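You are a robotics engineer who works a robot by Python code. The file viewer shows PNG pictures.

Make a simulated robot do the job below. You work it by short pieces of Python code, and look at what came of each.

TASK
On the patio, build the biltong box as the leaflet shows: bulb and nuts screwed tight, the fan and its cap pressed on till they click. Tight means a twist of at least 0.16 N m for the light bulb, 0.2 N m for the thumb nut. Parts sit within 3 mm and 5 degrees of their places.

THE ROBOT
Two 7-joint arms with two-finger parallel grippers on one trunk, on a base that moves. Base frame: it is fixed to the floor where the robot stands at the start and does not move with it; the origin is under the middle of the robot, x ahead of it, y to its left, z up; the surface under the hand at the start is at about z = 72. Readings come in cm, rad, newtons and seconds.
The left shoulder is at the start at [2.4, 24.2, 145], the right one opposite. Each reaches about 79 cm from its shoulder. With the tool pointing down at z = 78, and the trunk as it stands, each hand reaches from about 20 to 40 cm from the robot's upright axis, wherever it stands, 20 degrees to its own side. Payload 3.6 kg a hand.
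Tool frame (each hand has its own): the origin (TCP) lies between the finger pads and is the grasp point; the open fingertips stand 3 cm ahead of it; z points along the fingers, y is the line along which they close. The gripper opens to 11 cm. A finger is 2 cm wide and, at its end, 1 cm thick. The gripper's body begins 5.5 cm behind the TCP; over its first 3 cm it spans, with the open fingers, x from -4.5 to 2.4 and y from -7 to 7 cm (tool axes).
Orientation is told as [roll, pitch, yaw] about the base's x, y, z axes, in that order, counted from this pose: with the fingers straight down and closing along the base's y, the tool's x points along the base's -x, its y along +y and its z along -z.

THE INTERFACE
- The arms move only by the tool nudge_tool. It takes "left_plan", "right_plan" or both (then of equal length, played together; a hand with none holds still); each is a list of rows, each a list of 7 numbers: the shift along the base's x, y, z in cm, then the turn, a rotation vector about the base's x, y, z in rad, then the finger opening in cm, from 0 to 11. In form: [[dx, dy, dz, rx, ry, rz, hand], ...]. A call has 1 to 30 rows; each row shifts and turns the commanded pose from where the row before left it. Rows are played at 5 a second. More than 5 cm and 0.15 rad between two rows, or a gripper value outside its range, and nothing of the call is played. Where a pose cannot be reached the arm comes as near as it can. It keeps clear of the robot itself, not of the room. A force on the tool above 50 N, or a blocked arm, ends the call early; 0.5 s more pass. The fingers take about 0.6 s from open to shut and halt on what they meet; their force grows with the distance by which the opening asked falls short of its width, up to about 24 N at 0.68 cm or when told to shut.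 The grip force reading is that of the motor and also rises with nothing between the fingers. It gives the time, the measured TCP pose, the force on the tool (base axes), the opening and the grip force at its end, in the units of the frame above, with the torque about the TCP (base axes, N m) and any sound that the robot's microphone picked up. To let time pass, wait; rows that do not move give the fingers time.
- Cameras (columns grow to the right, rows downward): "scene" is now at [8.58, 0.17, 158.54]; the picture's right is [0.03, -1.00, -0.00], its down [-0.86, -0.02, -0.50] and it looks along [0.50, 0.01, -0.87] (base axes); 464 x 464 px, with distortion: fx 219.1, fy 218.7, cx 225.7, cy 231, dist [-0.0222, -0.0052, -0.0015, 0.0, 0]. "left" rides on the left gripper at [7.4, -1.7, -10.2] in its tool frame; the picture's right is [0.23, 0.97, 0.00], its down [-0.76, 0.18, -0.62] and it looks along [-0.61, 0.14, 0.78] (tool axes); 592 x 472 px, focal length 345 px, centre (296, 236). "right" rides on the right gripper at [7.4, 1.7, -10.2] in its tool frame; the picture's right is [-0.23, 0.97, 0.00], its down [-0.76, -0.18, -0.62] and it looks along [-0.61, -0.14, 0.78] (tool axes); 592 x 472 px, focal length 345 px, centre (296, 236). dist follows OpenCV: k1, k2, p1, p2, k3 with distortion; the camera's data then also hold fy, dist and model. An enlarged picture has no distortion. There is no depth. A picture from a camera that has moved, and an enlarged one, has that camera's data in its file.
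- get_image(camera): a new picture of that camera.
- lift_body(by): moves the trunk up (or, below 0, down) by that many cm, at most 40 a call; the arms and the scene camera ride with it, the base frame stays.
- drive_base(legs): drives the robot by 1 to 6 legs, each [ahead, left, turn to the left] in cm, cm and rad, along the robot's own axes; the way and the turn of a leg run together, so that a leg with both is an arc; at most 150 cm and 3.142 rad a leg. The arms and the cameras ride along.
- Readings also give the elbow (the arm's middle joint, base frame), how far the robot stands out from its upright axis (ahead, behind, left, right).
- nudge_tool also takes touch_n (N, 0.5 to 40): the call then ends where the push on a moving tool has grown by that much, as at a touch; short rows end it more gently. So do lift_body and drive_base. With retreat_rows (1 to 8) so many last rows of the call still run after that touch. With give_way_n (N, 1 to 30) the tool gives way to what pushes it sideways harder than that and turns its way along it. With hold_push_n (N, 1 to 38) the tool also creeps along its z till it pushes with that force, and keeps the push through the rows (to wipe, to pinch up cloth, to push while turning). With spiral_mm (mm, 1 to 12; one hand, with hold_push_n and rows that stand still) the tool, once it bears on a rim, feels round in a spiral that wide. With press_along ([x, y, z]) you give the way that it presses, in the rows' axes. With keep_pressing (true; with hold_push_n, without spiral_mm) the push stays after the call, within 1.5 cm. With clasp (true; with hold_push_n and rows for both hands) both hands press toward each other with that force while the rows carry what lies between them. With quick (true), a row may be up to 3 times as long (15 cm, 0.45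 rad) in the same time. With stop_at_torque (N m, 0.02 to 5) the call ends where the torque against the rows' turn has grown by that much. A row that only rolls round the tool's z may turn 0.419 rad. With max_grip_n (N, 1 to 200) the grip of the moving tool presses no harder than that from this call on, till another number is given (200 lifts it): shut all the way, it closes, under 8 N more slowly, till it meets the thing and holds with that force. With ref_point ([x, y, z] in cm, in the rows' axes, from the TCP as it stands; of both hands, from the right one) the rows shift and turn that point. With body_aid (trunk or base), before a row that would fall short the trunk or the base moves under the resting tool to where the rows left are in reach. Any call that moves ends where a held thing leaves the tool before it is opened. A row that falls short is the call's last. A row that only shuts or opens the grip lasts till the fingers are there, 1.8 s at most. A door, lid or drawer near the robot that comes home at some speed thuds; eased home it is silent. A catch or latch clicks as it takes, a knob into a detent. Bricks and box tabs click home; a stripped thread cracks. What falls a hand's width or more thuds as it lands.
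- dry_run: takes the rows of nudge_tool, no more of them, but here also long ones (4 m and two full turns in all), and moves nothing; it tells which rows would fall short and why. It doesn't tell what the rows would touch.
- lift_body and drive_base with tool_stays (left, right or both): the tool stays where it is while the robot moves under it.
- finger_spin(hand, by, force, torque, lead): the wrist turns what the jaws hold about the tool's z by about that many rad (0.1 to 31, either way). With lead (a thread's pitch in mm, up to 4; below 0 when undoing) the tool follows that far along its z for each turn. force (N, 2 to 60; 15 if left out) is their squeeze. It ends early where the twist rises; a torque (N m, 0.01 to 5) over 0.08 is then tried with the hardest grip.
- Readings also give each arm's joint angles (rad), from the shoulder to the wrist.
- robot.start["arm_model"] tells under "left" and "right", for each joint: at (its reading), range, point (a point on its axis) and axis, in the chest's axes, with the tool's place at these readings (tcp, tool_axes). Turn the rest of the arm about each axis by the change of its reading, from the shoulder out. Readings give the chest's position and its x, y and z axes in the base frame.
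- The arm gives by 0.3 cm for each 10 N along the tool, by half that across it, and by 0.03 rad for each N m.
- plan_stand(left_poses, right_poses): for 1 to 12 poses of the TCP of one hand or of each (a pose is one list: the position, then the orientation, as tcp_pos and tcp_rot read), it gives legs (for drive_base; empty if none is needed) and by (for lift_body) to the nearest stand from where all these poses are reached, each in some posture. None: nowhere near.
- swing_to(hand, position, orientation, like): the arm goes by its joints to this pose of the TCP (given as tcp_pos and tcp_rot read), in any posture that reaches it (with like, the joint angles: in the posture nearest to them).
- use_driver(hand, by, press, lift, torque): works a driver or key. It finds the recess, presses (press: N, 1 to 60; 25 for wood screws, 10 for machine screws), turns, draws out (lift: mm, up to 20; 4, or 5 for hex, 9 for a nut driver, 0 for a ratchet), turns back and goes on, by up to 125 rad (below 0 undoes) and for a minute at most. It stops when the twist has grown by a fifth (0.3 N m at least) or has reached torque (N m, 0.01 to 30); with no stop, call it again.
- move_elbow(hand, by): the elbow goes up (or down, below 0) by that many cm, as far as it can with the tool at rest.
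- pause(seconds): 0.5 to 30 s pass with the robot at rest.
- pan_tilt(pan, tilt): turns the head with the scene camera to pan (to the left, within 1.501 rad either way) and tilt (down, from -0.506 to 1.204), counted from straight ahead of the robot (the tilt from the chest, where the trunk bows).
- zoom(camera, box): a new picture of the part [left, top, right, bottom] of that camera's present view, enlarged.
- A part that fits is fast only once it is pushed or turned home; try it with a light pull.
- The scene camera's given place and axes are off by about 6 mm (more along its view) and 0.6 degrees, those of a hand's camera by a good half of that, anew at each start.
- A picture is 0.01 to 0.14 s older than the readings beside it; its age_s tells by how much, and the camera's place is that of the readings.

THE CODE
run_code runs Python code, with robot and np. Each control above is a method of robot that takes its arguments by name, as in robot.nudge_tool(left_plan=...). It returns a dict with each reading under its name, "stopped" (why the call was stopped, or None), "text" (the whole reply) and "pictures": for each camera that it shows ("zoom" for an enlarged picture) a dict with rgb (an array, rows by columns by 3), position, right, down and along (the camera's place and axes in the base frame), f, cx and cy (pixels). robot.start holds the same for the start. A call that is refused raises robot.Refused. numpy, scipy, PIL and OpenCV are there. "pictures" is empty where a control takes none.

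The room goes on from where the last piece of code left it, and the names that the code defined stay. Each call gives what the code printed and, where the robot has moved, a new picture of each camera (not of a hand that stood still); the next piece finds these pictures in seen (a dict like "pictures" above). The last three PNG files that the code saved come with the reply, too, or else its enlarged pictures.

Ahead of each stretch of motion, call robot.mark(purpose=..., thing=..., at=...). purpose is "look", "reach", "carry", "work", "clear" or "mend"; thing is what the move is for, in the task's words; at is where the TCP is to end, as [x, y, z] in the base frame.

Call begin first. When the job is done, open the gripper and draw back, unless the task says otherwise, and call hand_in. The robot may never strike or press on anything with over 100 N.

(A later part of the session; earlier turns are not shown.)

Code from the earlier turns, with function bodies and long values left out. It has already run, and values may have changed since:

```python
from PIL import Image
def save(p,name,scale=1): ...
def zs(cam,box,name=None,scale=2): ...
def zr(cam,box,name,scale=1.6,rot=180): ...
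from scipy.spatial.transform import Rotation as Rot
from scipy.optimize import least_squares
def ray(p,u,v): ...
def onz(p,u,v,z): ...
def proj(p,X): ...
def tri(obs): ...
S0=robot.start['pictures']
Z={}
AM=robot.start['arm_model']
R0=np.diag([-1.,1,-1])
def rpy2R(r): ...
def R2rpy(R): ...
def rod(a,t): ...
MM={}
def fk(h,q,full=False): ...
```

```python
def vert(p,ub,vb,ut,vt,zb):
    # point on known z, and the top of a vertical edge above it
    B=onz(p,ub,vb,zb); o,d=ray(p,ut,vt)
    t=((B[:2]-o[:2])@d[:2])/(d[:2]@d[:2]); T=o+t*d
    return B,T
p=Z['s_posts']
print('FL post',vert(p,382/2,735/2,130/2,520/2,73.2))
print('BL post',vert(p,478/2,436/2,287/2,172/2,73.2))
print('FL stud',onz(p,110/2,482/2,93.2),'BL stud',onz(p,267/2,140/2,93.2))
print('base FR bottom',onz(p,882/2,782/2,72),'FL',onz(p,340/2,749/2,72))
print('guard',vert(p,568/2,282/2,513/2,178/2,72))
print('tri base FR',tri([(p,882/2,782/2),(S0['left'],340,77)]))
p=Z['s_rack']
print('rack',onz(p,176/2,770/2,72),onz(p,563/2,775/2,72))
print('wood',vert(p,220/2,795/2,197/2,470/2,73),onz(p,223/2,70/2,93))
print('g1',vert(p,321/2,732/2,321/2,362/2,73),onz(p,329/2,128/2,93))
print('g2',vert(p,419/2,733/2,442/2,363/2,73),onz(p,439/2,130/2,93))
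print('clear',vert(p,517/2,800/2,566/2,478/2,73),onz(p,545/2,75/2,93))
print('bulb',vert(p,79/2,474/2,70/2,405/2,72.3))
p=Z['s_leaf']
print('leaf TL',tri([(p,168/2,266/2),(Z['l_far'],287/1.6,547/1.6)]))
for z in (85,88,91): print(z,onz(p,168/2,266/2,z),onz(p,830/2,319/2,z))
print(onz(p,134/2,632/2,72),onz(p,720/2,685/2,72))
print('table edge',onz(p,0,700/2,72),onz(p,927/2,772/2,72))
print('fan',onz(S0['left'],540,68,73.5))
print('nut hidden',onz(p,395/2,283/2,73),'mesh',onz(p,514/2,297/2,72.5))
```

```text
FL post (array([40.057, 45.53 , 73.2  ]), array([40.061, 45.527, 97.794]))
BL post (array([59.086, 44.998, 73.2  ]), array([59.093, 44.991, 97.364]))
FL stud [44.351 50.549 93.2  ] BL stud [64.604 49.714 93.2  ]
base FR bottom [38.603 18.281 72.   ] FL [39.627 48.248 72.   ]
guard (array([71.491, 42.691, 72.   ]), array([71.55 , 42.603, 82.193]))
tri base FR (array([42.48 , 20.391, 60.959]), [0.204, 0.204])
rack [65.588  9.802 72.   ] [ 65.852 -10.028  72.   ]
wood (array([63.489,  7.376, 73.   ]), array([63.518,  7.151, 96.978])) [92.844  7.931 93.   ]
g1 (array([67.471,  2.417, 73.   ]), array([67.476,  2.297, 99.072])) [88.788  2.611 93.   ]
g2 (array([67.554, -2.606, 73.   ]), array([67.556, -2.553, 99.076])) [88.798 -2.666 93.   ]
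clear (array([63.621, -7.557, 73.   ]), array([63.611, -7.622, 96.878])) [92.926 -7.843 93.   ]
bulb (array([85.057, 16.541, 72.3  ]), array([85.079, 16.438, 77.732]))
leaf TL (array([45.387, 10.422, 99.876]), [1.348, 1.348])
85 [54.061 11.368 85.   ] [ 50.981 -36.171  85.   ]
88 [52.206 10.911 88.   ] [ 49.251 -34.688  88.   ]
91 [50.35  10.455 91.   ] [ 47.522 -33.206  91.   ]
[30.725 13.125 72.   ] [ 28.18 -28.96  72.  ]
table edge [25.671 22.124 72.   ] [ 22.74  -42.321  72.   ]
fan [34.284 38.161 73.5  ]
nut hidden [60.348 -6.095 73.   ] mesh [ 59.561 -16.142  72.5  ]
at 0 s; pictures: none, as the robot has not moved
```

```python
p=S0['left']
print('FR corner',onz(p,340,77,72))
B=onz(p,340,77,72)
o,d=ray(Z['l_post'],394/1.6,180/1.6)
t=((B[:2]-o[:2])@d[:2])/(d[:2]@d[:2]); print('top corner',o+t*d)
for z in (93,94,95,96,97):
    print(z,'corner',onz(Z['l_post'],394/1.6,180/1.6,z),onz(Z['l_post'],222/1.6,508/1.6,z),'stud',onz(Z['l_post'],503/1.6,405/1.6,z),'tip',onz(Z['l_post'],575/1.6,598/1.6,z+1.8))
print('BR post foot',onz(Z['l_far'],573/1.6,151/1.6,73.2),onz(Z['l_far'],706/1.6,180/1.6,73.2))
print('back edge',onz(Z['l_far'],714/1.6,288/1.6,73.2),onz(Z['l_far'],946/1.6,335/1.6,73.2))
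print('FL corner',onz(p,566,148,72))
print('leaf TL',[onz(Z['l_far'],287/1.6,547/1.6,z) for z in (85,88,91)])
print('socket edge',onz(Z['l_post'],108/1.6,40/1.6,73.5))
```

```text
FR corner [40.175 18.295 72.   ]
top corner [40.292 18.145 98.419]
93 corner [43.63  20.741 93.   ] [48.345 20.609 93.   ] stud [46.186 23.078 93.   ] tip [47.199 23.884 94.8  ]
94 corner [43.014 20.262 94.   ] [47.49  20.136 94.   ] stud [45.441 22.481 94.   ] tip [46.322 23.182 95.8  ]
95 corner [42.398 19.783 95.   ] [46.635 19.664 95.   ] stud [44.695 21.883 95.   ] tip [45.445 22.479 96.8  ]
96 corner [41.782 19.304 96.   ] [45.78  19.192 96.   ] stud [43.949 21.286 96.   ] tip [44.567 21.776 97.8  ]
97 corner [41.166 18.825 97.   ] [44.925 18.72  97.   ] stud [43.204 20.688 97.   ] tip [43.69  21.074 98.8  ]
BR post foot [60.542 17.467 73.2  ] [60.674 20.893 73.2  ]
back edge [64.061 22.018 73.2  ] [64.261 28.445 73.2  ]
FL corner [41.736 48.421 72.   ]
leaf TL [array([63.051, 12.152, 85.   ]), array([59.634, 12.06 , 88.   ]), array([56.217, 11.968, 91.   ])]
socket edge [53.785 23.397 73.5  ]
at 0 s; pictures: none, as the robot has not moved
```

```python
import re
L0=np.array(robot.start['left_tcp_pos'])
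for z in (78,90,110):
    for x in (45,50,54,57,60,63,66,69,72,75,80):
        d=np.array([x,24,z])-L0
        t=robot.dry_run(left_plan=[[*map(float,d),0,0,0,11]])['text']
        m=re.search(r'(the last pose.*?;|no clear.*?;.*?;)',t)
        print(z,x,m.group(1) if m else t[:100])
```

```text
78 45 the last pose is in reach with the trunk moved by -15.0 cm;
78 50 the last pose is in reach with the trunk moved by -20.0 cm;
78 54 the last pose is in reach with the trunk moved by -20.0 cm;
78 57 the last pose is in reach with the trunk moved by -25.0 cm;
78 60 the last pose is in reach with the trunk moved by -30.0 cm;
78 63 the last pose is in reach with the trunk moved by -35.0 cm;
78 66 the last pose is in reach with the trunk moved by -40.0 cm;
78 69 the last pose is in reach with the trunk moved by -45.0 cm;
78 72 the last pose is in reach with the trunk moved by -50.0 cm;
78 75 the last pose is in reach with the trunk moved by -55.0 cm;
78 80 no clear posture reaches the last pose from here; it does with the base 20.0 cm ahead and 0.0 to the left and the trunk moved by -30.0;
90 45 every row is in reach
90 50 every row is in reach
90 54 the last pose is in reach with the trunk moved by -15.0 cm;
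90 57 the last pose is in reach with the trunk moved by -20.0 cm;
90 60 the last pose is in reach with the trunk moved by -25.0 cm;
90 63 the last pose is in reach with the trunk moved by -30.0 cm;
90 66 the last pose is in reach with the trunk moved by -35.0 cm;
90 69 the last pose is in reach with the trunk moved by -45.0 cm;
90 72 the last pose is in reach with the trunk moved by -40.0 cm;
90 75 the last pose is in reach with the trunk moved by -50.0 cm;
90 80 no clear posture reaches the last pose from here; it does with the base 20.0 cm ahead and 0.0 to the left and the trunk moved by -30.0;
110 45 every row is in reach
110 50 every row is in reach
110 54 every row is in reach
110 57 every row is in reach
110 60 every row is in reach
110 63 the last pose is in reach with the trunk moved by -10.0 cm;
110 66 the last pose is in reach with the trunk moved by -25.0 cm;
110 69 no clear posture reaches the last pose from here; it does with the base 10.0 cm ahead and 0.0 to the left and the trunk moved by -15.0;
110 72 no clear posture reaches the last pose from here; it does with the base 10.0 cm ahead and 0.0 to the left and the trunk moved by -30.0;
110 75 no clear posture reaches the last pose from here; it does with the base 20.0 cm ahead and 0.0 to the left;
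110 80 no clear posture reaches the last pose from here; it does with the base 20.0 cm ahead and 0.0 to the left and the trunk moved by -15.0;
at 0 s; pictures: scene
```

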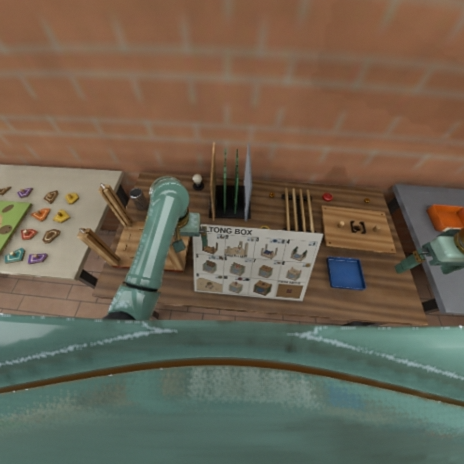

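```python
def wrap(a): return (a+np.pi)%(2*np.pi)-np.pi
G={}
for h in MM:
    p,R,P,A=fk(h,np.zeros(7),True)
    G[h]=dict(S=P[1],E=P[3],W=P[5],A=A,tcp=p,R=R)
def sp1(k,p,q):
    pp=p-k*(k@p); qq=q-k*(k@q); return np.arctan2(k@np.cross(pp,qq),pp@qq)
def sp2(k1,k2,p,q):
    # R(k1,a)R(k2,b)p=q
    c=k1@k2; al=(c*(k2@p)-k1@q)/(c*c-1); be=(c*(k1@q)-k2@p)/(c*c-1); n=np.cross(k1,k2)
    g2=(p@p-al*al-be*be-2*al*be*c)/(n@n)
    if g2<0: return []
    out=[]
    for s in (1,-1):
        z=al*k1+be*k2+s*np.sqrt(g2)*n; out.append((sp1(k1,z,q),sp1(k2,p,z)))
    return out
def tri3(k1,k2,k3,R):
    out=[]
    for a,b in sp2(k1,k2,k3,R@k3):
        Rr=(rod(k1,a)@rod(k2,b)).T@R; v=np.cross(k3,k2); out.append((a,b,sp1(k3,v,Rr@v)))
    return out
def ik(h,p,R,psis,margin=0.03):
    # p,R in chest axes; psi=0 elbow down, >0 outward
    g=G[h];A=g['A'];W=p-19.0*R[:,2]; dv=W-g['S']; d=np.linalg.norm(dv)
    u=g['E']-g['S']; f=g['W']-g['E']; lu,lf=np.linalg.norm(u),np.linalg.norm(f)
    c=(d*d-lu*lu-lf*lf)/(2*lu*lf)
    if abs(c)>1: return []
    q4=np.arccos(c)+sp1(A[3],f,u)
    w0=u+rod(A[3],q4)@f; n0=w0/np.linalg.norm(w0); e0=u-n0*(n0@u); e0/=np.linalg.norm(e0)
    n=dv/d; dn=np.array([0,0,-1.])-n*(-n[2]); dn/=np.linalg.norm(dn)
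    sg=1 if h=='left' else -1
    out=[]
    for ps in psis:
        e=rod(n,sg*ps)@dn
        R3=np.stack([n,e,np.cross(n,e)],1)@np.stack([n0,e0,np.cross(n0,e0)],1).T
        Rw=(R3@rod(A[3],q4)).T@R@g['R'].T
        for s in tri3(A[0],A[1],A[2],R3):
            for w in tri3(A[4],A[5],A[6],Rw):
                q=np.array([*s,q4,*w])
                if np.all(q>MM[h]['lo']+margin) and np.all(q<MM[h]['hi']-margin): out.append((ps,q,g['S']+R3@u))
    return out
def chest_of(r):
    return np.array(r['chest position']),np.array(r['chest axes']).T
def chest_guess(x,y,th,lift):
    xs=np.interp(-lift,[0,15,30,40,50,56],[0.6,2,5.5,9,13,16]); b=np.interp(-lift,[0,15,30,40,50,56],[0.0125,0.05,0.14,0.22,0.33,0.4])
    Rz=rod(np.array([0,0,1.]),th)
    return np.array([x,y,145.26+lift])+Rz@np.array([xs,0,0]),Rz@rod(np.array([0,1.,0]),b)
BOXES={'table':([24,-77,60],[94,51,72]),'wall':([94,-150,0],[120,150,200]),
 'FR':([39.5,18,72],[44,22,100.3]),'FL':([40.5,44.5,72],[45,48.6,100.3]),'BR':([59.5,17,72],[64.2,21.2,100.3]),'BL':([60,43.7,72],[65,48,100.3]),
 'rack':([63,-8.5,72],[91,8,98]),'leaf':([40,-35,72],[57,13,92]),'guard':([68,39,72],[76,46.5,83])}
def dbox(P,b):
    return np.linalg.norm(np.maximum(np.maximum(np.array(b[0])-P,P-np.array(b[1])),0),axis=-1)
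def arm_clear(S,E,W,boxes=None):
    boxes=boxes or BOXES
    t=np.linspace(0,1,12)[:,None]
    P=np.vstack([S+(E-S)*t,E+(W-E)*t,W[None]]); r=np.r_[np.full(12,6.0),np.linspace(5.5,4,12),5.5]
    best=min(((dbox(P,b)-r).min(),k) for k,b in boxes.items()); return round(float(best[0]),1),best[1]
def sols(h,ch,p,rpy,psis=np.radians(np.arange(0,181,15)),pr=True):
    c,Rc=ch; R=rpy2R(rpy) if np.shape(rpy)==(3,) else rpy; p=np.array(p,float)
    out=[]
    for ps,q,E in ik(h,Rc.T@(p-c),Rc.T@R,psis):
        Ew=c+Rc@E; cl=arm_clear(c+Rc@G[h]['S'],Ew,p-19*R[:,2]); out.append((ps,q,Ew,cl))
        if pr: print(int(round(np.degrees(ps))),np.round(q,2),np.round(Ew,0),cl)
    return out
ch=chest_of(robot.start)
print('start L'); sols('left',ch,L0,[0,0,0]);
print('start R'); sols('right',ch,robot.start['right_tcp_pos'],[0,0,0]);
ch=chest_guess(11,14,-0.8,-28)
print('bulb'); sols('left',ch,[85.5,16.5,78],[0,0,-1.57]);
print('socket'); sols('left',ch,[52,25,79],[0,0,-1.57]);
```

```text
start L
0 [ 0.23 -0.07 -0.28  1.65  0.91 -2.41  1.2 ] [ 12.  21. 115.] (16.3, 'FR')
0 [ 0.23 -0.07 -0.28  1.65  2.22  2.41  2.51] [ 12.  21. 115.] (16.3, 'FR')
15 [ 0.3   0.1  -0.47  1.65  1.11 -2.37  1.38] [ 14.  26. 116.] (16.3, 'FR')
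15 [ 0.3   0.1  -0.47  1.65  2.48  2.37  2.75] [ 14.  26. 116.] (16.3, 'FR')
30 [ 0.4   0.26 -0.67  1.65  1.26 -2.25  1.5 ] [ 16.  30. 118.] (16.3, 'FR')
45 [ 0.54  0.39 -0.9   1.65  1.36 -2.09  1.57] [ 19.  34. 120.] (16.3, 'FR')
60 [ 0.72  0.49 -1.16  1.65  1.43 -1.89  1.61] [ 22.  36. 124.] (16.3, 'FR')
75 [ 0.92  0.54 -1.45  1.65  1.49 -1.68  1.64] [ 25.  38. 128.] (16.3, 'FR')
75 [ 0.92  0.54 -1.45  1.65 -2.66  1.68 -2.52] [ 25.  38. 128.] (16.3, 'FR')
90 [ 1.14  0.53 -1.74  1.65  1.55 -1.45  1.65] [ 28.  38. 132.] (16.3, 'FR')
90 [ 1.14  0.53 -1.74  1.65 -2.43  1.45 -2.33] [ 28.  38. 132.] (16.3, 'FR')
105 [ 1.34  0.47 -2.02  1.65  1.6  -1.22  1.65] [ 30.  36. 137.] (16.3, 'FR')
105 [ 1.34  0.47 -2.02  1.65 -2.21  1.22 -2.17] [ 30.  36. 137.] (16.3, 'FR')
120 [ 1.51  0.37 -2.28  1.65  1.67 -0.99  1.63] [ 32.  34. 141.] (16.3, 'FR')
120 [ 1.51  0.37 -2.28  1.65 -2.    0.99 -2.04] [ 32.  34. 141.] (16.3, 'FR')
135 [ 1.64  0.24 -2.5   1.65  1.75 -0.75  1.59] [ 33.  30. 145.] (16.3, 'FR')
135 [ 1.64  0.24 -2.5   1.65 -1.78  0.75 -1.94] [ 33.  30. 145.] (16.3, 'FR')
start R
30 [-0.05  0.52  0.48  1.93  1.81 -2.82  1.03] [  3. -41. 119.] (36.0, 'leaf')
30 [-0.05  0.52  0.48  1.93  2.44  2.82  1.65] [  3. -41. 119.] (36.0, 'leaf')
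45 [-0.16  0.7   0.38  1.93  1.73 -2.47  0.92] [  1. -45. 122.] (36.0, 'leaf')
60 [-0.25  0.9   0.29  1.93  1.71 -2.17  0.87] [  0. -49. 126.] (36.0, 'leaf')
75 [-0.34  1.1   0.2   1.93  1.7  -1.89  0.83] [  0. -52. 131.] (36.0, 'leaf')
75 [-0.34  1.1   0.2   1.93 -2.65  1.89  2.76] [  0. -52. 131.] (36.0, 'leaf')
90 [-0.44  1.31  0.13  1.93  1.71 -1.62  0.8 ] [  1. -54. 137.] (36.0, 'leaf')
105 [-0.62  1.51  0.15  1.93  1.72 -1.35  0.76] [  4. -55. 142.] (36.0, 'leaf')
120 [-0.52  1.72 -0.11  1.93  1.75 -1.08  0.72] [  7. -55. 147.] (36.0, 'leaf')
135 [-0.63  1.92 -0.16  1.93  1.8  -0.81  0.65] [ 11. -54. 152.] (36.0, 'leaf')
135 [-0.63  1.92 -0.16  1.93 -1.77  0.81 -2.91] [ 11. -54. 152.] (36.0, 'leaf')
150 [-0.73  2.13 -0.24  1.93  1.9  -0.55  0.54] [ 15. -51. 155.] (36.0, 'leaf')
150 [-0.73  2.13 -0.24  1.93 -1.52  0.55 -2.88] [ 15. -51. 155.] (36.0, 'leaf')
165 [-0.82  2.33 -0.32  1.93  2.17 -0.31  0.27] [ 19. -47. 157.] (36.0, 'leaf')
180 [-0.92  2.52 -0.42  1.93  0.01  0.17  2.31] [ 24. -43. 158.] (36.0, 'leaf')
bulb
0 [ 0.8   0.45  0.41  0.89  0.77 -2.06 -0.67] [57. 22. 97.] (-5.1, 'BR')
0 [0.8  0.45 0.41 0.89 2.52 2.06 1.09] [57. 22. 97.] (-5.1, 'BR')
15 [ 0.76  0.56  0.18  0.89  0.99 -2.02 -0.57] [58. 25. 98.] (-3.3, 'BR')
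15 [0.76 0.56 0.18 0.89 2.78 2.02 1.22] [58. 25. 98.] (-3.3, 'BR')
30 [ 0.75  0.67 -0.05  0.89  1.19 -1.95 -0.5 ] [59. 27. 99.] (-1.6, 'BR')
45 [ 0.78  0.77 -0.31  0.89  1.38 -1.85 -0.46] [ 60.  29. 100.] (-0.1, 'BR')
60 [ 0.85  0.87 -0.59  0.89  1.55 -1.73 -0.45] [ 61.  30. 102.] (1.2, 'BR')
60 [ 0.85  0.87 -0.59  0.89 -2.65  1.73  1.64] [ 61.  30. 102.] (1.2, 'BR')
75 [ 0.97  0.95 -0.93  0.89  1.72 -1.59 -0.46] [ 62.  31. 105.] (2.3, 'BR')
75 [ 0.97  0.95 -0.93  0.89 -2.37  1.59  1.75] [ 62.  31. 105.] (2.3, 'BR')
90 [ 1.14  0.99 -1.31  0.89  1.89 -1.44 -0.49] [ 63.  31. 107.] (3.0, 'rack')
90 [ 1.14  0.99 -1.31  0.89 -2.08  1.44  1.83] [ 63.  31. 107.] (3.0, 'rack')
105 [ 1.34  1.   -1.71  0.89  2.07 -1.3  -0.54] [ 63.  30. 110.] (3.0, 'rack')
105 [ 1.34  1.   -1.71  0.89 -1.8   1.3   1.88] [ 63.  30. 110.] (3.0, 'rack')
120 [ 1.52  0.96 -2.1   0.89  2.28 -1.16 -0.62] [ 64.  29. 112.] (3.0, 'rack')
120 [ 1.52  0.96 -2.1   0.89 -1.5   1.16  1.89] [ 64.  29. 112.] (3.0, 'rack')
135 [ 1.66  0.89 -2.45  0.89  2.52 -1.04 -0.73] [ 64.  27. 114.] (3.0, 'rack')
135 [ 1.66  0.89 -2.45  0.89 -1.18  1.04  1.85] [ 64.  27. 114.] (3.0, 'rack')
socket
15 [-0.33  0.04  0.54  2.42  1.47 -2.73  0.06] [27. 36. 88.] (1.7, 'FR')
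15 [-0.33  0.04  0.54  2.42  2.26  2.73  0.84] [27. 36. 88.] (1.7, 'FR')
30 [-0.44  0.25  0.45  2.42  1.45 -2.5   0.12] [30. 42. 90.] (2.9, 'BR')
30 [-0.44  0.25  0.45  2.42  2.62  2.5   1.29] [30. 42. 90.] (2.9, 'BR')
45 [-0.54  0.47  0.37  2.42  1.42 -2.26  0.18] [34. 47. 94.] (-1.3, 'FL')
60 [-0.63  0.69  0.31  2.42  1.38 -2.02  0.24] [38. 50. 98.] (-5.2, 'FL')
75 [-0.73  0.92  0.26  2.42  1.33 -1.78  0.3 ] [ 43.  52. 103.] (-3.9, 'FL')
90 [-0.84  1.15  0.25  2.42  1.27 -1.54  0.38] [ 48.  52. 108.] (1.1, 'FL')
90 [-0.84  1.15  0.25  2.42 -2.78  1.54  2.62] [ 48.  52. 108.] (1.1, 'FL')
105 [-1.07  1.37  0.35  2.42  1.19 -1.31  0.48] [ 53.  50. 113.] (2.9, 'BR')
105 [-1.07  1.37  0.35  2.42 -2.69  1.31  2.89] [ 53.  50. 113.] (2.9, 'BR')
120 [ 0.11  1.65 -0.95  2.42  1.08 -1.09  0.61] [ 57.  46. 117.] (2.9, 'BR')
135 [-0.68  1.85 -0.28  2.42  0.92 -0.89  0.8 ] [ 60.  41. 120.] (2.9, 'BR')
135 [-0.68  1.85 -0.28  2.42 -2.69  0.89 -2.81] [ 60.  41. 120.] (2.9, 'BR')
150 [-0.84  2.08 -0.25  2.42  0.69 -0.72  1.08] [ 62.  35. 123.] (2.9, 'BR')
150 [-0.84  2.08 -0.25  2.42 -2.82  0.72 -2.43] [ 62.  35. 123.] (2.9, 'BR')
165 [-0.94  2.31 -0.28  2.42  0.36 -0.61  1.49] [ 64.  28. 124.] (2.9, 'BR')
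at 0 s; pictures: none, as the robot has not moved
```

```python
ST=dict(robot.start); GR={'left':11.0,'right':11.0}
def upd(r,show=True,hs=None):
    global ST
    ST={**ST,**{k:v for k,v in r.items() if k!='pictures'}}
    if show:
        if r.get('stopped'): print('STOPPED:',r['stopped'])
        extra=[l for l in r['text'].split('\n') if not re.match(r'(left_|right_|clock|trunk travel|robot x|stands out|chest |head pan)',l)]
        if extra: print(' | '.join(extra))
        for h in (hs or ['left','right']):
            if h+'_tcp_pos' in r:
                print(h,np.array(r[h+'_tcp_pos']),'rot',np.array(r[h+'_tcp_rot']),'F',r[h+'_wrist_force'],'T',r[h+'_ft_torque'],'gap',r[h+'_finger_gap'],'gf',r[h+'_grasp_force'],'\n   q',r[h+'_joint angles'],'elbow',r[h+'_elbow'])
        print('   t',r.get('clock'),'base',r.get('robot x, y, heading'),'chest',r.get('chest position'))
    return r
def pose(h): return np.array(ST[h+'_tcp_pos'],float),rpy2R(ST[h+'_tcp_rot'])
def yawR(y,roll=0,pitch=0): return rpy2R([roll,pitch,y])
def mkrows(h,wps,step=4.0,rstep=0.13,blend=3.0,n=None,start=None,ease=True):
    # wps: list of (pos or None, R or yaw or None, grip or None)
    p0,Rr=start if start is not None else pose(h); g0=GR[h]
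    Ps=[p0];Rs=[Rr];Gs=[g0]
    for w in wps:
        w=list(w)+[None]*(3-len(w))
        Ps.append(Ps[-1] if w[0] is None else np.array(w[0],float))
        Rs.append(Rs[-1] if w[1] is None else (yawR(w[1]) if np.isscalar(w[1]) else w[1]))
        Gs.append(Gs[-1] if w[2] is None else w[2])
    rv=[Rot.from_matrix(Rs[i+1]@Rs[i].T).as_rotvec() for i in range(len(wps))]
    L=np.array([max(np.linalg.norm(Ps[i+1]-Ps[i])/step,np.linalg.norm(rv[i])/rstep,1e-3) for i in range(len(wps))])
    cs=np.r_[0,np.cumsum(L)]; T=cs[-1]
    def at(s):
        s=min(max(s,0),T); i=min(np.searchsorted(cs,s,'right')-1,len(L)-1); f=(s-cs[i])/L[i]
        return Ps[i]+f*(Ps[i+1]-Ps[i]),Rot.from_rotvec(f*rv[i]).as_matrix()@Rs[i],Gs[i]+f*(Gs[i+1]-Gs[i])
    N=n or max(int(np.ceil(T+(1.6 if ease and T>1.5 else 0))),1)
    w=np.ones(N)
    if ease and N>=4: w[0]=w[-1]=0.4; w[1]=w[-2]=0.8
    ss=np.cumsum(w)/w.sum()*T
    rows=[];pp,Rp=p0,Rr;path=[]
    for s in ss:
        p,R,g=at(s); b=min(blend/step,s,T-s)
        if b>1e-6: p=np.mean([at(s+x)[0] for x in np.linspace(-b,b,7)],0)
        rows.append([*map(float,p-pp),*map(float,Rot.from_matrix(R@Rp.T).as_rotvec()),float(np.clip(g,0,11))]); pp,Rp=p,R; path.append((p,R))
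    return rows,path
def play(h,rows,show=True,**kw):
    r=None
    for i in range(0,len(rows),30):
        r=robot.nudge_tool(**{h+'_plan':rows[i:i+30]},**kw); GR[h]=rows[min(i+29,len(rows)-1)][6]
        upd(r,show and (i+30>=len(rows) or bool(r['stopped'])),[h])
        if r['stopped']: break
    return r
def go(h,wps,step=4.0,rstep=0.13,blend=3.0,hold=0,show=True,**kw):
    rows,_=mkrows(h,wps,step,rstep,blend)
    rows+= [[0,0,0,0,0,0,rows[-1][6]]]*hold
    return play(h,rows,show,**kw)
def dry(h,wps,**k):
    rows,_=mkrows(h,wps,**k); print(len(rows),'rows:',robot.dry_run(**{h+'_plan':rows[:30]})['text'])
def mark(p,t,at): robot.mark(purpose=p,thing=t,at=[float(x) for x in at])
def psi_now(h):
    c,Rc=chest_of(ST); p,R,P,A=fk(h,np.array(ST[h+'_joint angles']),True)
    S,E,W=P[1],P[3],P[5]; n=(W-S)/np.linalg.norm(W-S); dn=np.array([0,0,-1.])+n*n[2]; e=(E-S)
    return np.degrees(sp1(n,dn,e))*(1 if h=='left' else -1), arm_clear(c+Rc@S,c+Rc@E,c+Rc@W)
mark('reach','light bulb',[85,16.5,78])
go('left',[([38,13.3,108],None,None),([30,36,114],-0.6,8)])
print(psi_now('left'))
```

```text
left joints allow a turn about the tool's z of: [4.014, -2.269]
left [ 29.99  35.81 113.7 ] rot [ 0.001 -0.004 -0.605] F [-1.4, -0.4, -0.5] T [0.02, -0.01, -0.02] gap 8.0 gf 0.0 
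   q [0.117, 1.194, -0.361, 2.208, 1.761, -1.955, 0.752] elbow [6.39, 52.44, 132.88]
   t 4.3 base [-0.29, 0.11, -0.004] chest [0.33, 0.05, 145.28]
(np.float64(77.26002091537136), (29.8, 'FL'))
at 4 s; pictures: scene, left
```

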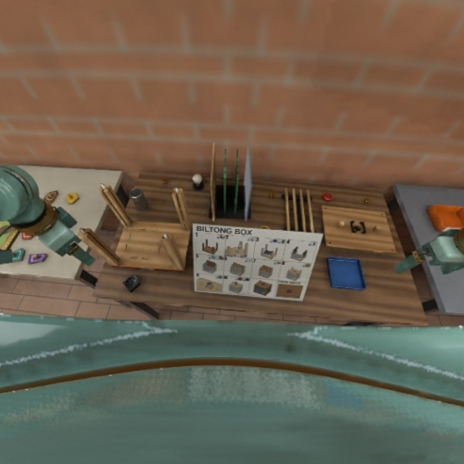

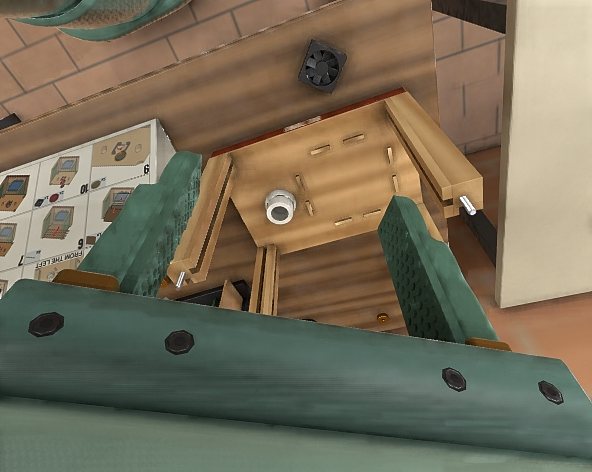

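```python
from PIL import ImageDraw
PICS={}
def keep(name,p,cam,scale):
    PICS[name]=dict(p); PICS[name]['cam']=cam; PICS[name]['scale']=scale; return PICS[name]
def show(name,fn=None,pts=None,lines=None,gain=1.0,grid=True):
    p=PICS[name]; s=p['scale']
    a=np.asarray(p['rgb']).astype(float)
    if gain!=1: a=255*(a/255)**(1/gain)
    im=Image.fromarray(a.astype(np.uint8)); im=im.resize((int(im.width*s),int(im.height*s)),Image.LANCZOS); d=ImageDraw.Draw(im)
    if grid:
        for x in range(0,im.width,100): d.line([x,0,x,6],fill=(255,255,0)); d.text((x+2,6),str(x),fill=(255,255,0))
        for y in range(100,im.height,100): d.line([0,y,6,y],fill=(255,255,0)); d.text((8,y-5),str(y),fill=(255,255,0))
    d.text((im.width-90,im.height-14),name,fill=(255,255,0))
    pc=cal(p)
    if pts is not None:
        for u,v in (proj(pc,pts)+0.5)*s-0.5:
            d.line([u-5,v,u+5,v],fill=(0,255,255)); d.line([u,v-5,u,v+5],fill=(0,255,255))
    for L in (lines or []):
        if np.any((np.array(L)-pc['position'])@pc['along']<1): continue
        uv=(proj(pc,L)+0.5)*s-0.5; d.line([tuple(x) for x in uv],fill=(0,255,255))
    im.save(fn or name+'.png')
CAL={c:np.zeros(6) for c in ('scene','left','right')}
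def cal(p,c=None):
    c=CAL[p['cam']] if c is None else c
    B=np.stack([p['right'],p['down'],p['along']],1); B2=B@Rot.from_rotvec(c[3:]).as_matrix()
    q={k:v for k,v in p.items() if k!='rgb'}; q['position']=np.array(p['position'])+B@c[:3]; q['right'],q['down'],q['along']=B2.T
    return q
def snap(name,cam,box=None,sh=True,**k):
    if box is None: p=robot.get_image(camera=cam)['pictures'][cam]
    else: p=robot.zoom(camera=cam,box=[float(b) for b in box])['pictures']['zoom']
    keep(name,p,cam,2 if cam=='scene' else 1.6)
    if sh: show(name,**k)
def px(name,u,v):
    s=PICS[name]['scale']; return cal(PICS[name]),(u+0.5)/s-0.5,(v+0.5)/s-0.5
def Z_(name,u,v,z): return onz(*px(name,u,v),z)
for k in Z: keep(k,Z[k],'scene' if k[0]=='s' else 'left',2 if k[0]=='s' else 1.6)
keep('l0',S0['left'],'left',1); keep('r0',S0['right'],'right',1)
snap('s1','scene',[75,175,200,300])
snap('l1a','left',[150,130,350,320])
snap('l1b','left',[290,30,500,240])
```

```text
at 4 s; pictures: s1.png, l1a.png, l1b.png
```

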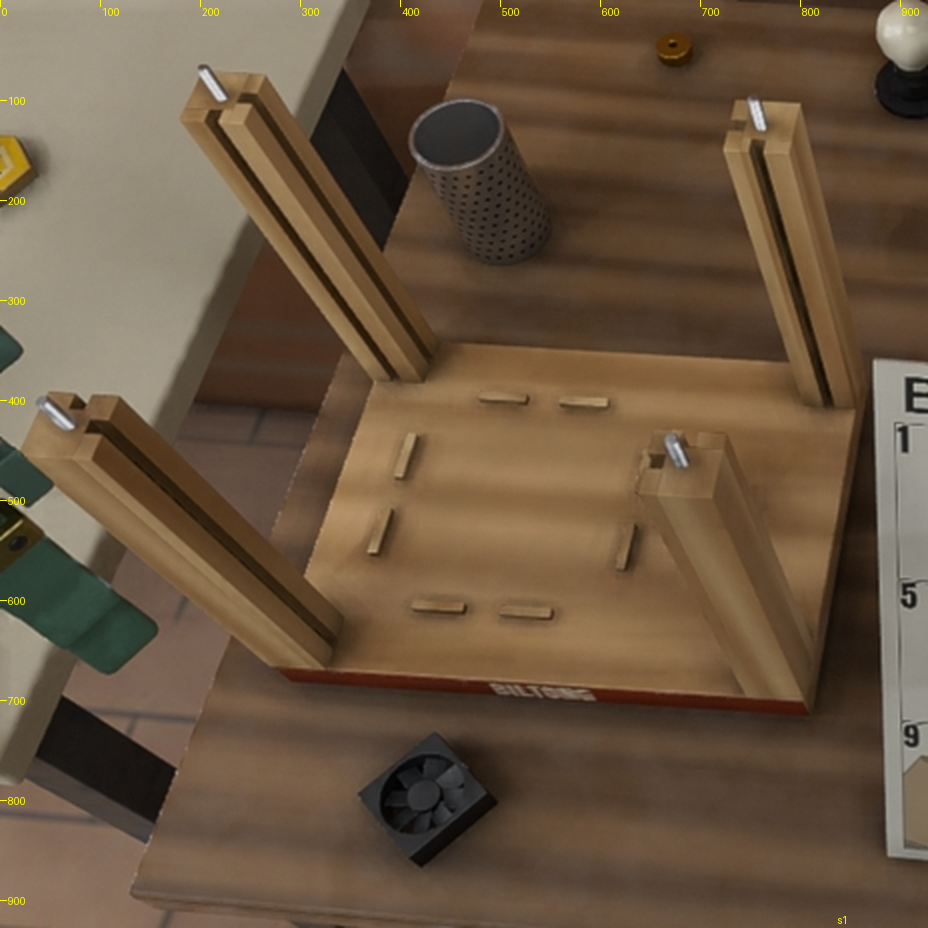

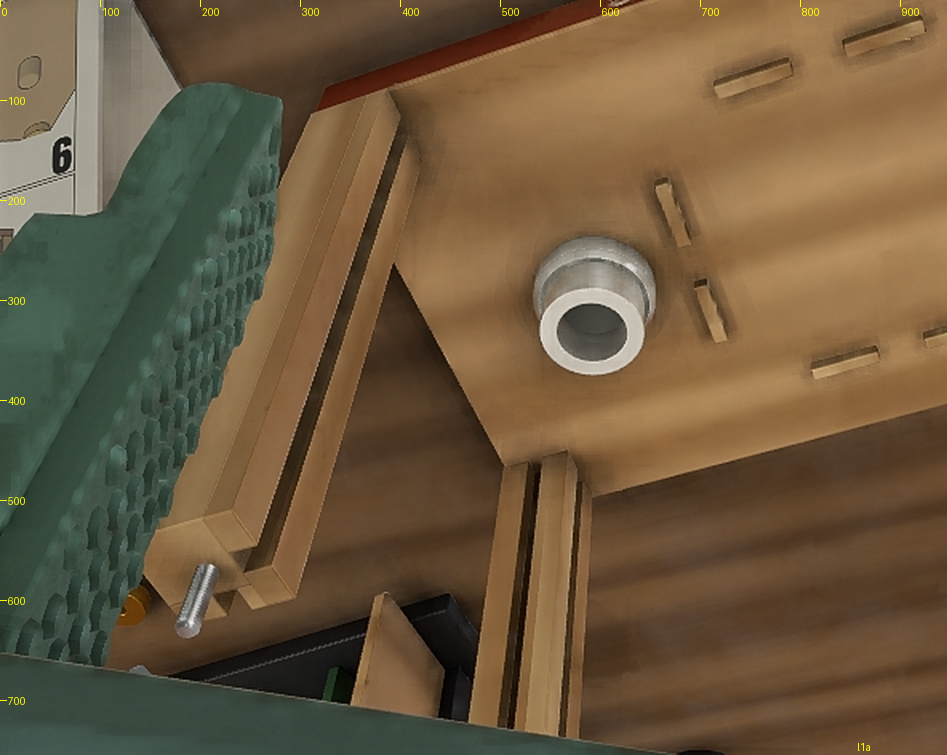

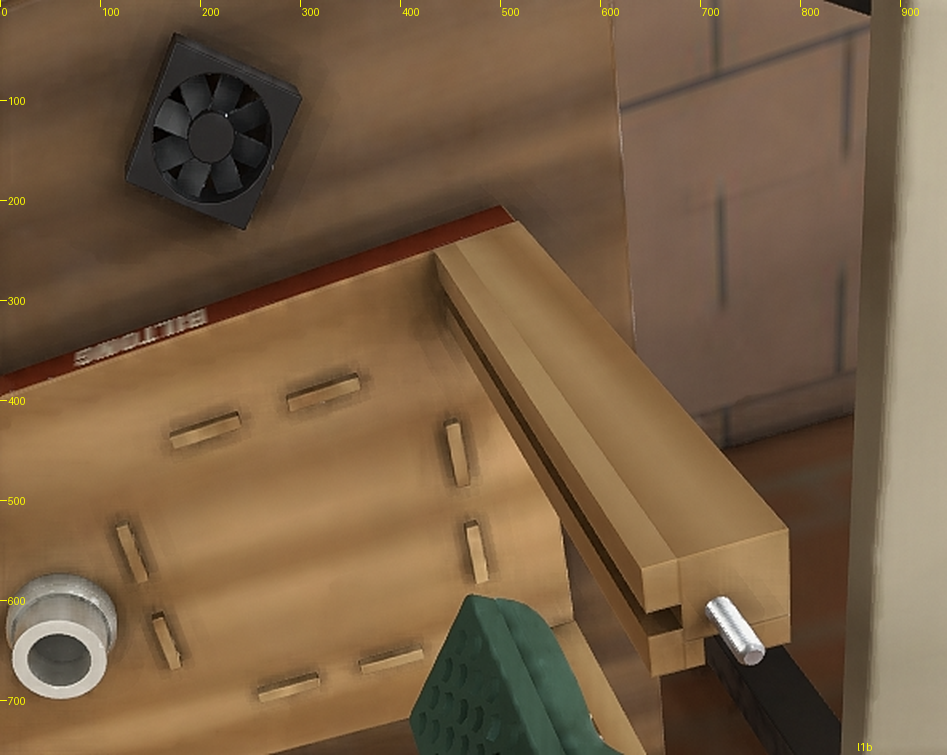

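```python
OBS=[]
def ob(pic,**k):
    for n,uv in k.items():
        OBS[:]=[o for o in OBS if not(o[0]==pic and o[1]==n)]
        OBS.append((pic,n,float(uv[0]),float(uv[1]),uv[2] if len(uv)>2 else 1.5))
PT={}; SIG={}; CONS=[]
PRI={'scene':[.35,.35,.6,.007,.007,.007],'left':[.2,.2,.35,.004,.004,.004],'right':[.2,.2,.35,.004,.004,.004]}
NUI={}
def stance(p): return (p['cam'],)+tuple(np.round(p['position'],2))+tuple(np.round(p['along'],3))
def ba(pr=True,only=None):
    cnt={}
    for o in OBS: cnt.setdefault(o[1],set()).add(stance(PICS[o[0]]))
    names=[n for n in cnt if len(cnt[n])>1]
    obs=[o for o in OBS if o[1] in names]
    sts=sorted({stance(PICS[o[0]]) for o in obs}); cams=['scene','left','right']
    x0=[CAL[c] for c in cams]+[np.zeros(6) for s in sts]
    for n in names:
        x0.append(PT[n] if n in PT else tri([px(o[0],o[2],o[3]) for o in obs if o[1]==n])[0])
    x0=np.concatenate(x0); k0=18+6*len(sts); ni={n:i for i,n in enumerate(names)}
    bypic={}
    for o in obs: bypic.setdefault(o[0],[]).append(o)
    ns=np.array([.025,.025,.025,.0008,.0008,.0008])
    def res(x):
        P=x[k0:].reshape(-1,3); r=[]
        for pn,os_ in bypic.items():
            p=PICS[pn]; ci=cams.index(p['cam']); si=sts.index(stance(p))
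            pc=cal(p,x[6*ci:6*ci+6]+x[18+6*si:24+6*si]); s=p['scale']
            uv=(proj(pc,P[[ni[o[1]] for o in os_]])+0.5)*s-0.5
            r.append(((uv-np.array([[o[2],o[3]] for o in os_]))/np.array([[o[4]] for o in os_])).ravel())
        r.append(x[:18]/np.concatenate([PRI[c] for c in cams])); r.append((x[18:k0].reshape(-1,6)/ns).ravel())
        D={n:P[i] for n,i in ni.items()}
        for c in CONS:
            try: r.append(np.atleast_1d(c(D)))
            except KeyError: pass
        return np.concatenate(r)
    s=least_squares(res,x0,loss='soft_l1',f_scale=2.5,x_scale='jac')
    x=s.x; C=np.linalg.pinv(s.jac.T@s.jac); sd=np.sqrt(np.diag(C))
    for i,c in enumerate(cams): CAL[c]=x[6*i:6*i+6].copy()
    for i,st in enumerate(sts): NUI[st]=x[18+6*i:24+6*i].copy()
    for n,i in ni.items(): PT[n]=x[k0+3*i:k0+3*i+3].copy(); SIG[n]=sd[k0+3*i:k0+3*i+3]
    if pr:
        r=res(x); j=0
        for pn,os_ in bypic.items():
            for o in os_:
                if np.hypot(r[j],r[j+1])>2.5: print('  outlier',pn,o[1],np.round(r[j:j+2]*o[4],1))
                j+=2
        print('rms',np.sqrt(np.mean(r[:j]**2)).round(2),'n',j//2)
        for i,c in enumerate(cams): print(c,np.round(CAL[c]*[1,1,1,1000,1000,1000],2),'+-',np.round(sd[6*i:6*i+6]*[1,1,1,1000,1000,1000],2))
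        for n in names:
            if only is None or re.match(only,n): print(n,np.round(PT[n],2),np.round(SIG[n],2))
ob('s1',tFL=(42,402),tBL=(204,69),tBR=(753,100),tFR=(671,440),bFR=(810,715),bFL=(289,682),pFLo=(20,458),pFLi=(80,460),pFRo=(712,497),pFRi=(655,495),
   gFL=(438,606),gFR=(526,611),gBL=(503,397),gBR=(583,401),gLB=(407,454),gLF=(380,530),gRF=(626,545),fan=(422,795),nutA=(673,44))
ob('l1a',tFR=(187,631),bFR=(326,87),pFRi=(234,511),sock=(592,331),gFR=(753,80),gFL=(884,39),gRF=(673,214),gRB=(712,313),gBR=(845,364))
ob('l1b',tFL=(754,656),bFL=(501,205),pFLo=(787,529),pFLi=(643,567),gFR=(206,432),gFL=(323,395),gLF=(457,456),gLB=(476,554),gBL=(391,661),gBR=(289,689),fan=(211,138),sock=(59,659))
ob('l_post',pFRo=(394,180,3),tFR=(575,598,3))
ob('l0',bFR=(340,77,1),gFR=(462,158,1),gFL=(497,169,1),gLF=(509,208,1),gLB=(487,238,1),fan=(541,69,1))
CONS=[lambda D:(np.array([D[k][2] for k in ('gFL','gFR','gBL','gBR','gLB','gLF','gRF')])-np.mean([D[k][2] for k in ('gFL','gFR','gBL','gBR','gLB','gLF','gRF')]))/0.03,
      lambda D:(D['tFL'][2]-D['tFR'][2])/0.02, lambda D:(D['bFL'][2]-D['bFR'][2])/0.02,lambda D:(D['pFLo'][2]-D['pFRo'][2])/0.02,
      lambda D:(D['pFRo'][:2]-D['bFR'][:2])/0.03,lambda D:(D['pFLo'][:2]-D['bFL'][:2])/0.03]
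ba()
snap('l1c','left',[0,0,260,130],gain=1.3)
```

```text
outlier l0 bFR [-2.6 -0.4]
rms 0.63 n 42
scene [-0.02 -0.3  -0.02 12.07  7.26 -0.05] +- [0.21 0.21 0.4  2.65 2.5  3.07]
left [-0.06 -0.04  0.08  7.39 -0.76  0.5 ] +- [0.13 0.18 0.27 2.52 2.06 2.71]
right [-0.  0. -0.  0. -0. -0.] +- [0.2  0.2  0.35 4.   4.   4.  ]
tFL [ 42.34  45.74 101.31] [0.17 0.14 0.26]
tFR [ 41.28  19.09 101.31] [0.15 0.12 0.26]
bFR [39.71 17.66 73.01] [0.17 0.13 0.34]
bFL [40.9  47.36 73.01] [0.19 0.16 0.34]
pFLo [40.89 47.38 99.1 ] [0.19 0.15 0.25]
pFLi [40.22 44.11 99.86] [0.19 0.15 0.29]
pFRo [39.72 17.65 99.1 ] [0.17 0.12 0.25]
pFRi [40.21 20.27 98.55] [0.16 0.12 0.27]
gFL [44.61 38.74 75.79] [0.17 0.14 0.34]
gFR [44.37 33.78 75.79] [0.17 0.13 0.34]
gBL [58.39 38.17 75.79] [0.16 0.14 0.34]
gBR [58.21 33.23 75.79] [0.16 0.13 0.34]
gLB [54.2  43.02 75.79] [0.17 0.15 0.34]
gLF [49.22 43.23 75.79] [0.17 0.15 0.34]
gRF [48.61 28.93 75.79] [0.16 0.13 0.34]
fan [34.17 37.58 74.38] [0.2  0.15 0.34]
at 4 s; pictures: l1c.png
```

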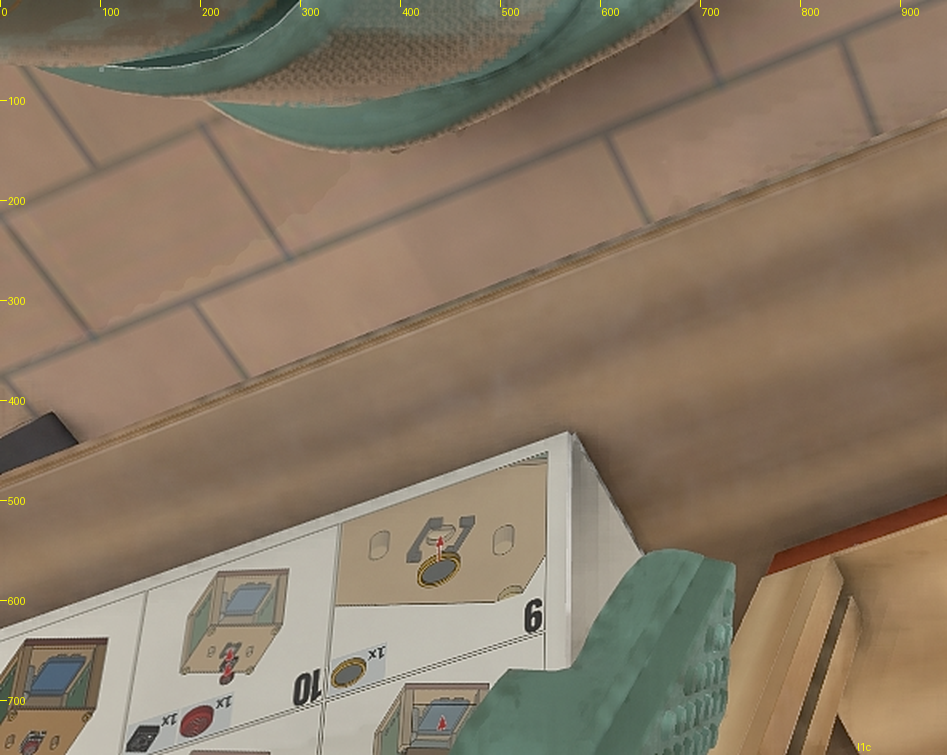

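```python
for k in ('FR','FL','BR','BL'): BOXES[k][1][2]=101.5
def drive_to(x,y,th,show=True,**kw):
    bx,by,bt=ST['robot x, y, heading']; t=wrap(th-bt)
    d=np.array([[np.cos(bt),np.sin(bt)],[-np.sin(bt),np.cos(bt)]])@np.array([x-bx,y-by])
    V=np.eye(2) if abs(t)<1e-4 else np.array([[np.sin(t),-(1-np.cos(t))],[1-np.cos(t),np.sin(t)]])/t
    v=np.linalg.solve(V,d)
    return upd(robot.drive_base(legs=[[float(v[0]),float(v[1]),float(t)]],**kw),show)
print('base front',Z_('l1c',370,150,10),Z_('l1c',370,150,30),'table edge',Z_('l1c',500,290,72.5))
mark('reach','light bulb',[85,16.5,79])
r=drive_to(10,14,-0.72)
print(r['stands out'])
```

```text
base front [ 18.62  -20.775  10.   ] [ 19.36  -10.383  30.   ] table edge [26.556 13.064 72.5  ]
left [ 56.32  20.49 113.81] rot [ 0.001 -0.003 -1.328] F [-0.5, 0.0, 0.4] T [-0.03, -0.01, 0.03] gap 8.0 gf 0.0 
   q [0.119, 1.192, -0.361, 2.206, 1.761, -1.955, 0.752] elbow [50.23, 48.87, 133.11]
right [ -0.41 -41.46 110.58] rot [ 0.001  0.    -0.724] F [0.0, 0.1, -0.3] T [0.03, -0.03, -0.02] gap 11.02 gf 0.1 
   q [-0.546, 1.4, 0.161, 1.941, 1.709, -1.489, 0.787] elbow [-24.7, -28.99, 139.35]
   t 6.8 base [10.01, 13.66, -0.726] chest [10.44, 13.28, 145.16]
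[35.1, 30.4, 60.4, 61.7]
at 7 s; pictures: scene, right, left
```

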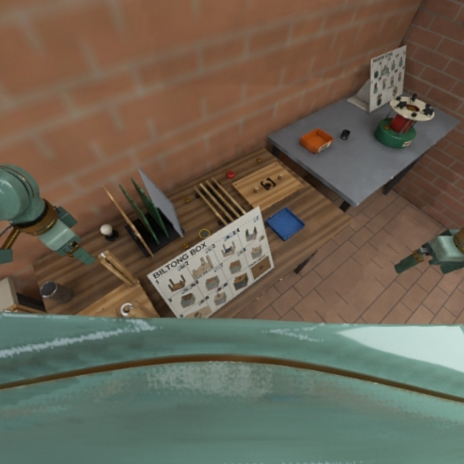

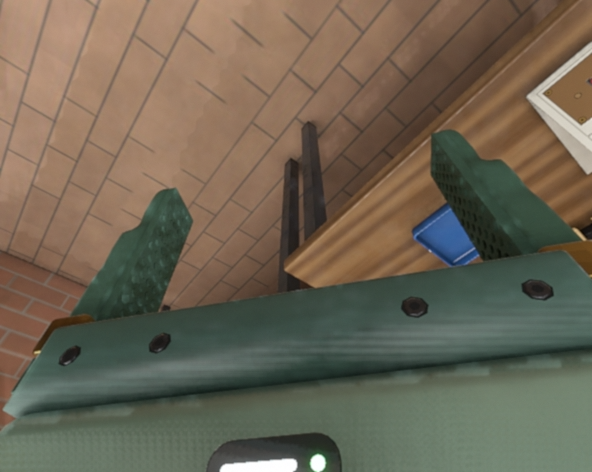

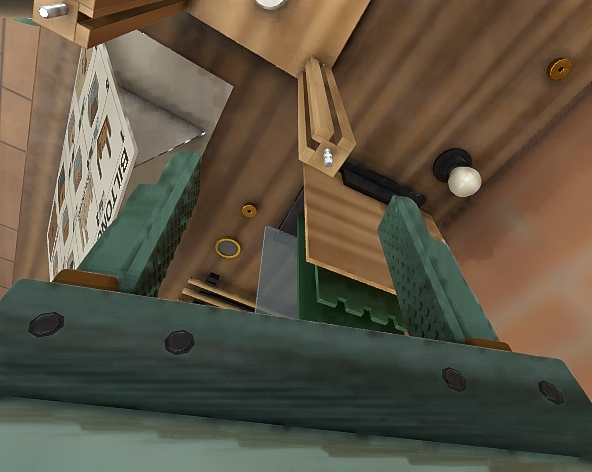

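```python
snap('l2a','left',[280,40,592,290])
snap('l2b','left',[0,0,340,300])
snap('s2','scene',[85,150,285,330])
```

```text
at 7 s; pictures: l2a.png, l2b.png, s2.png
```

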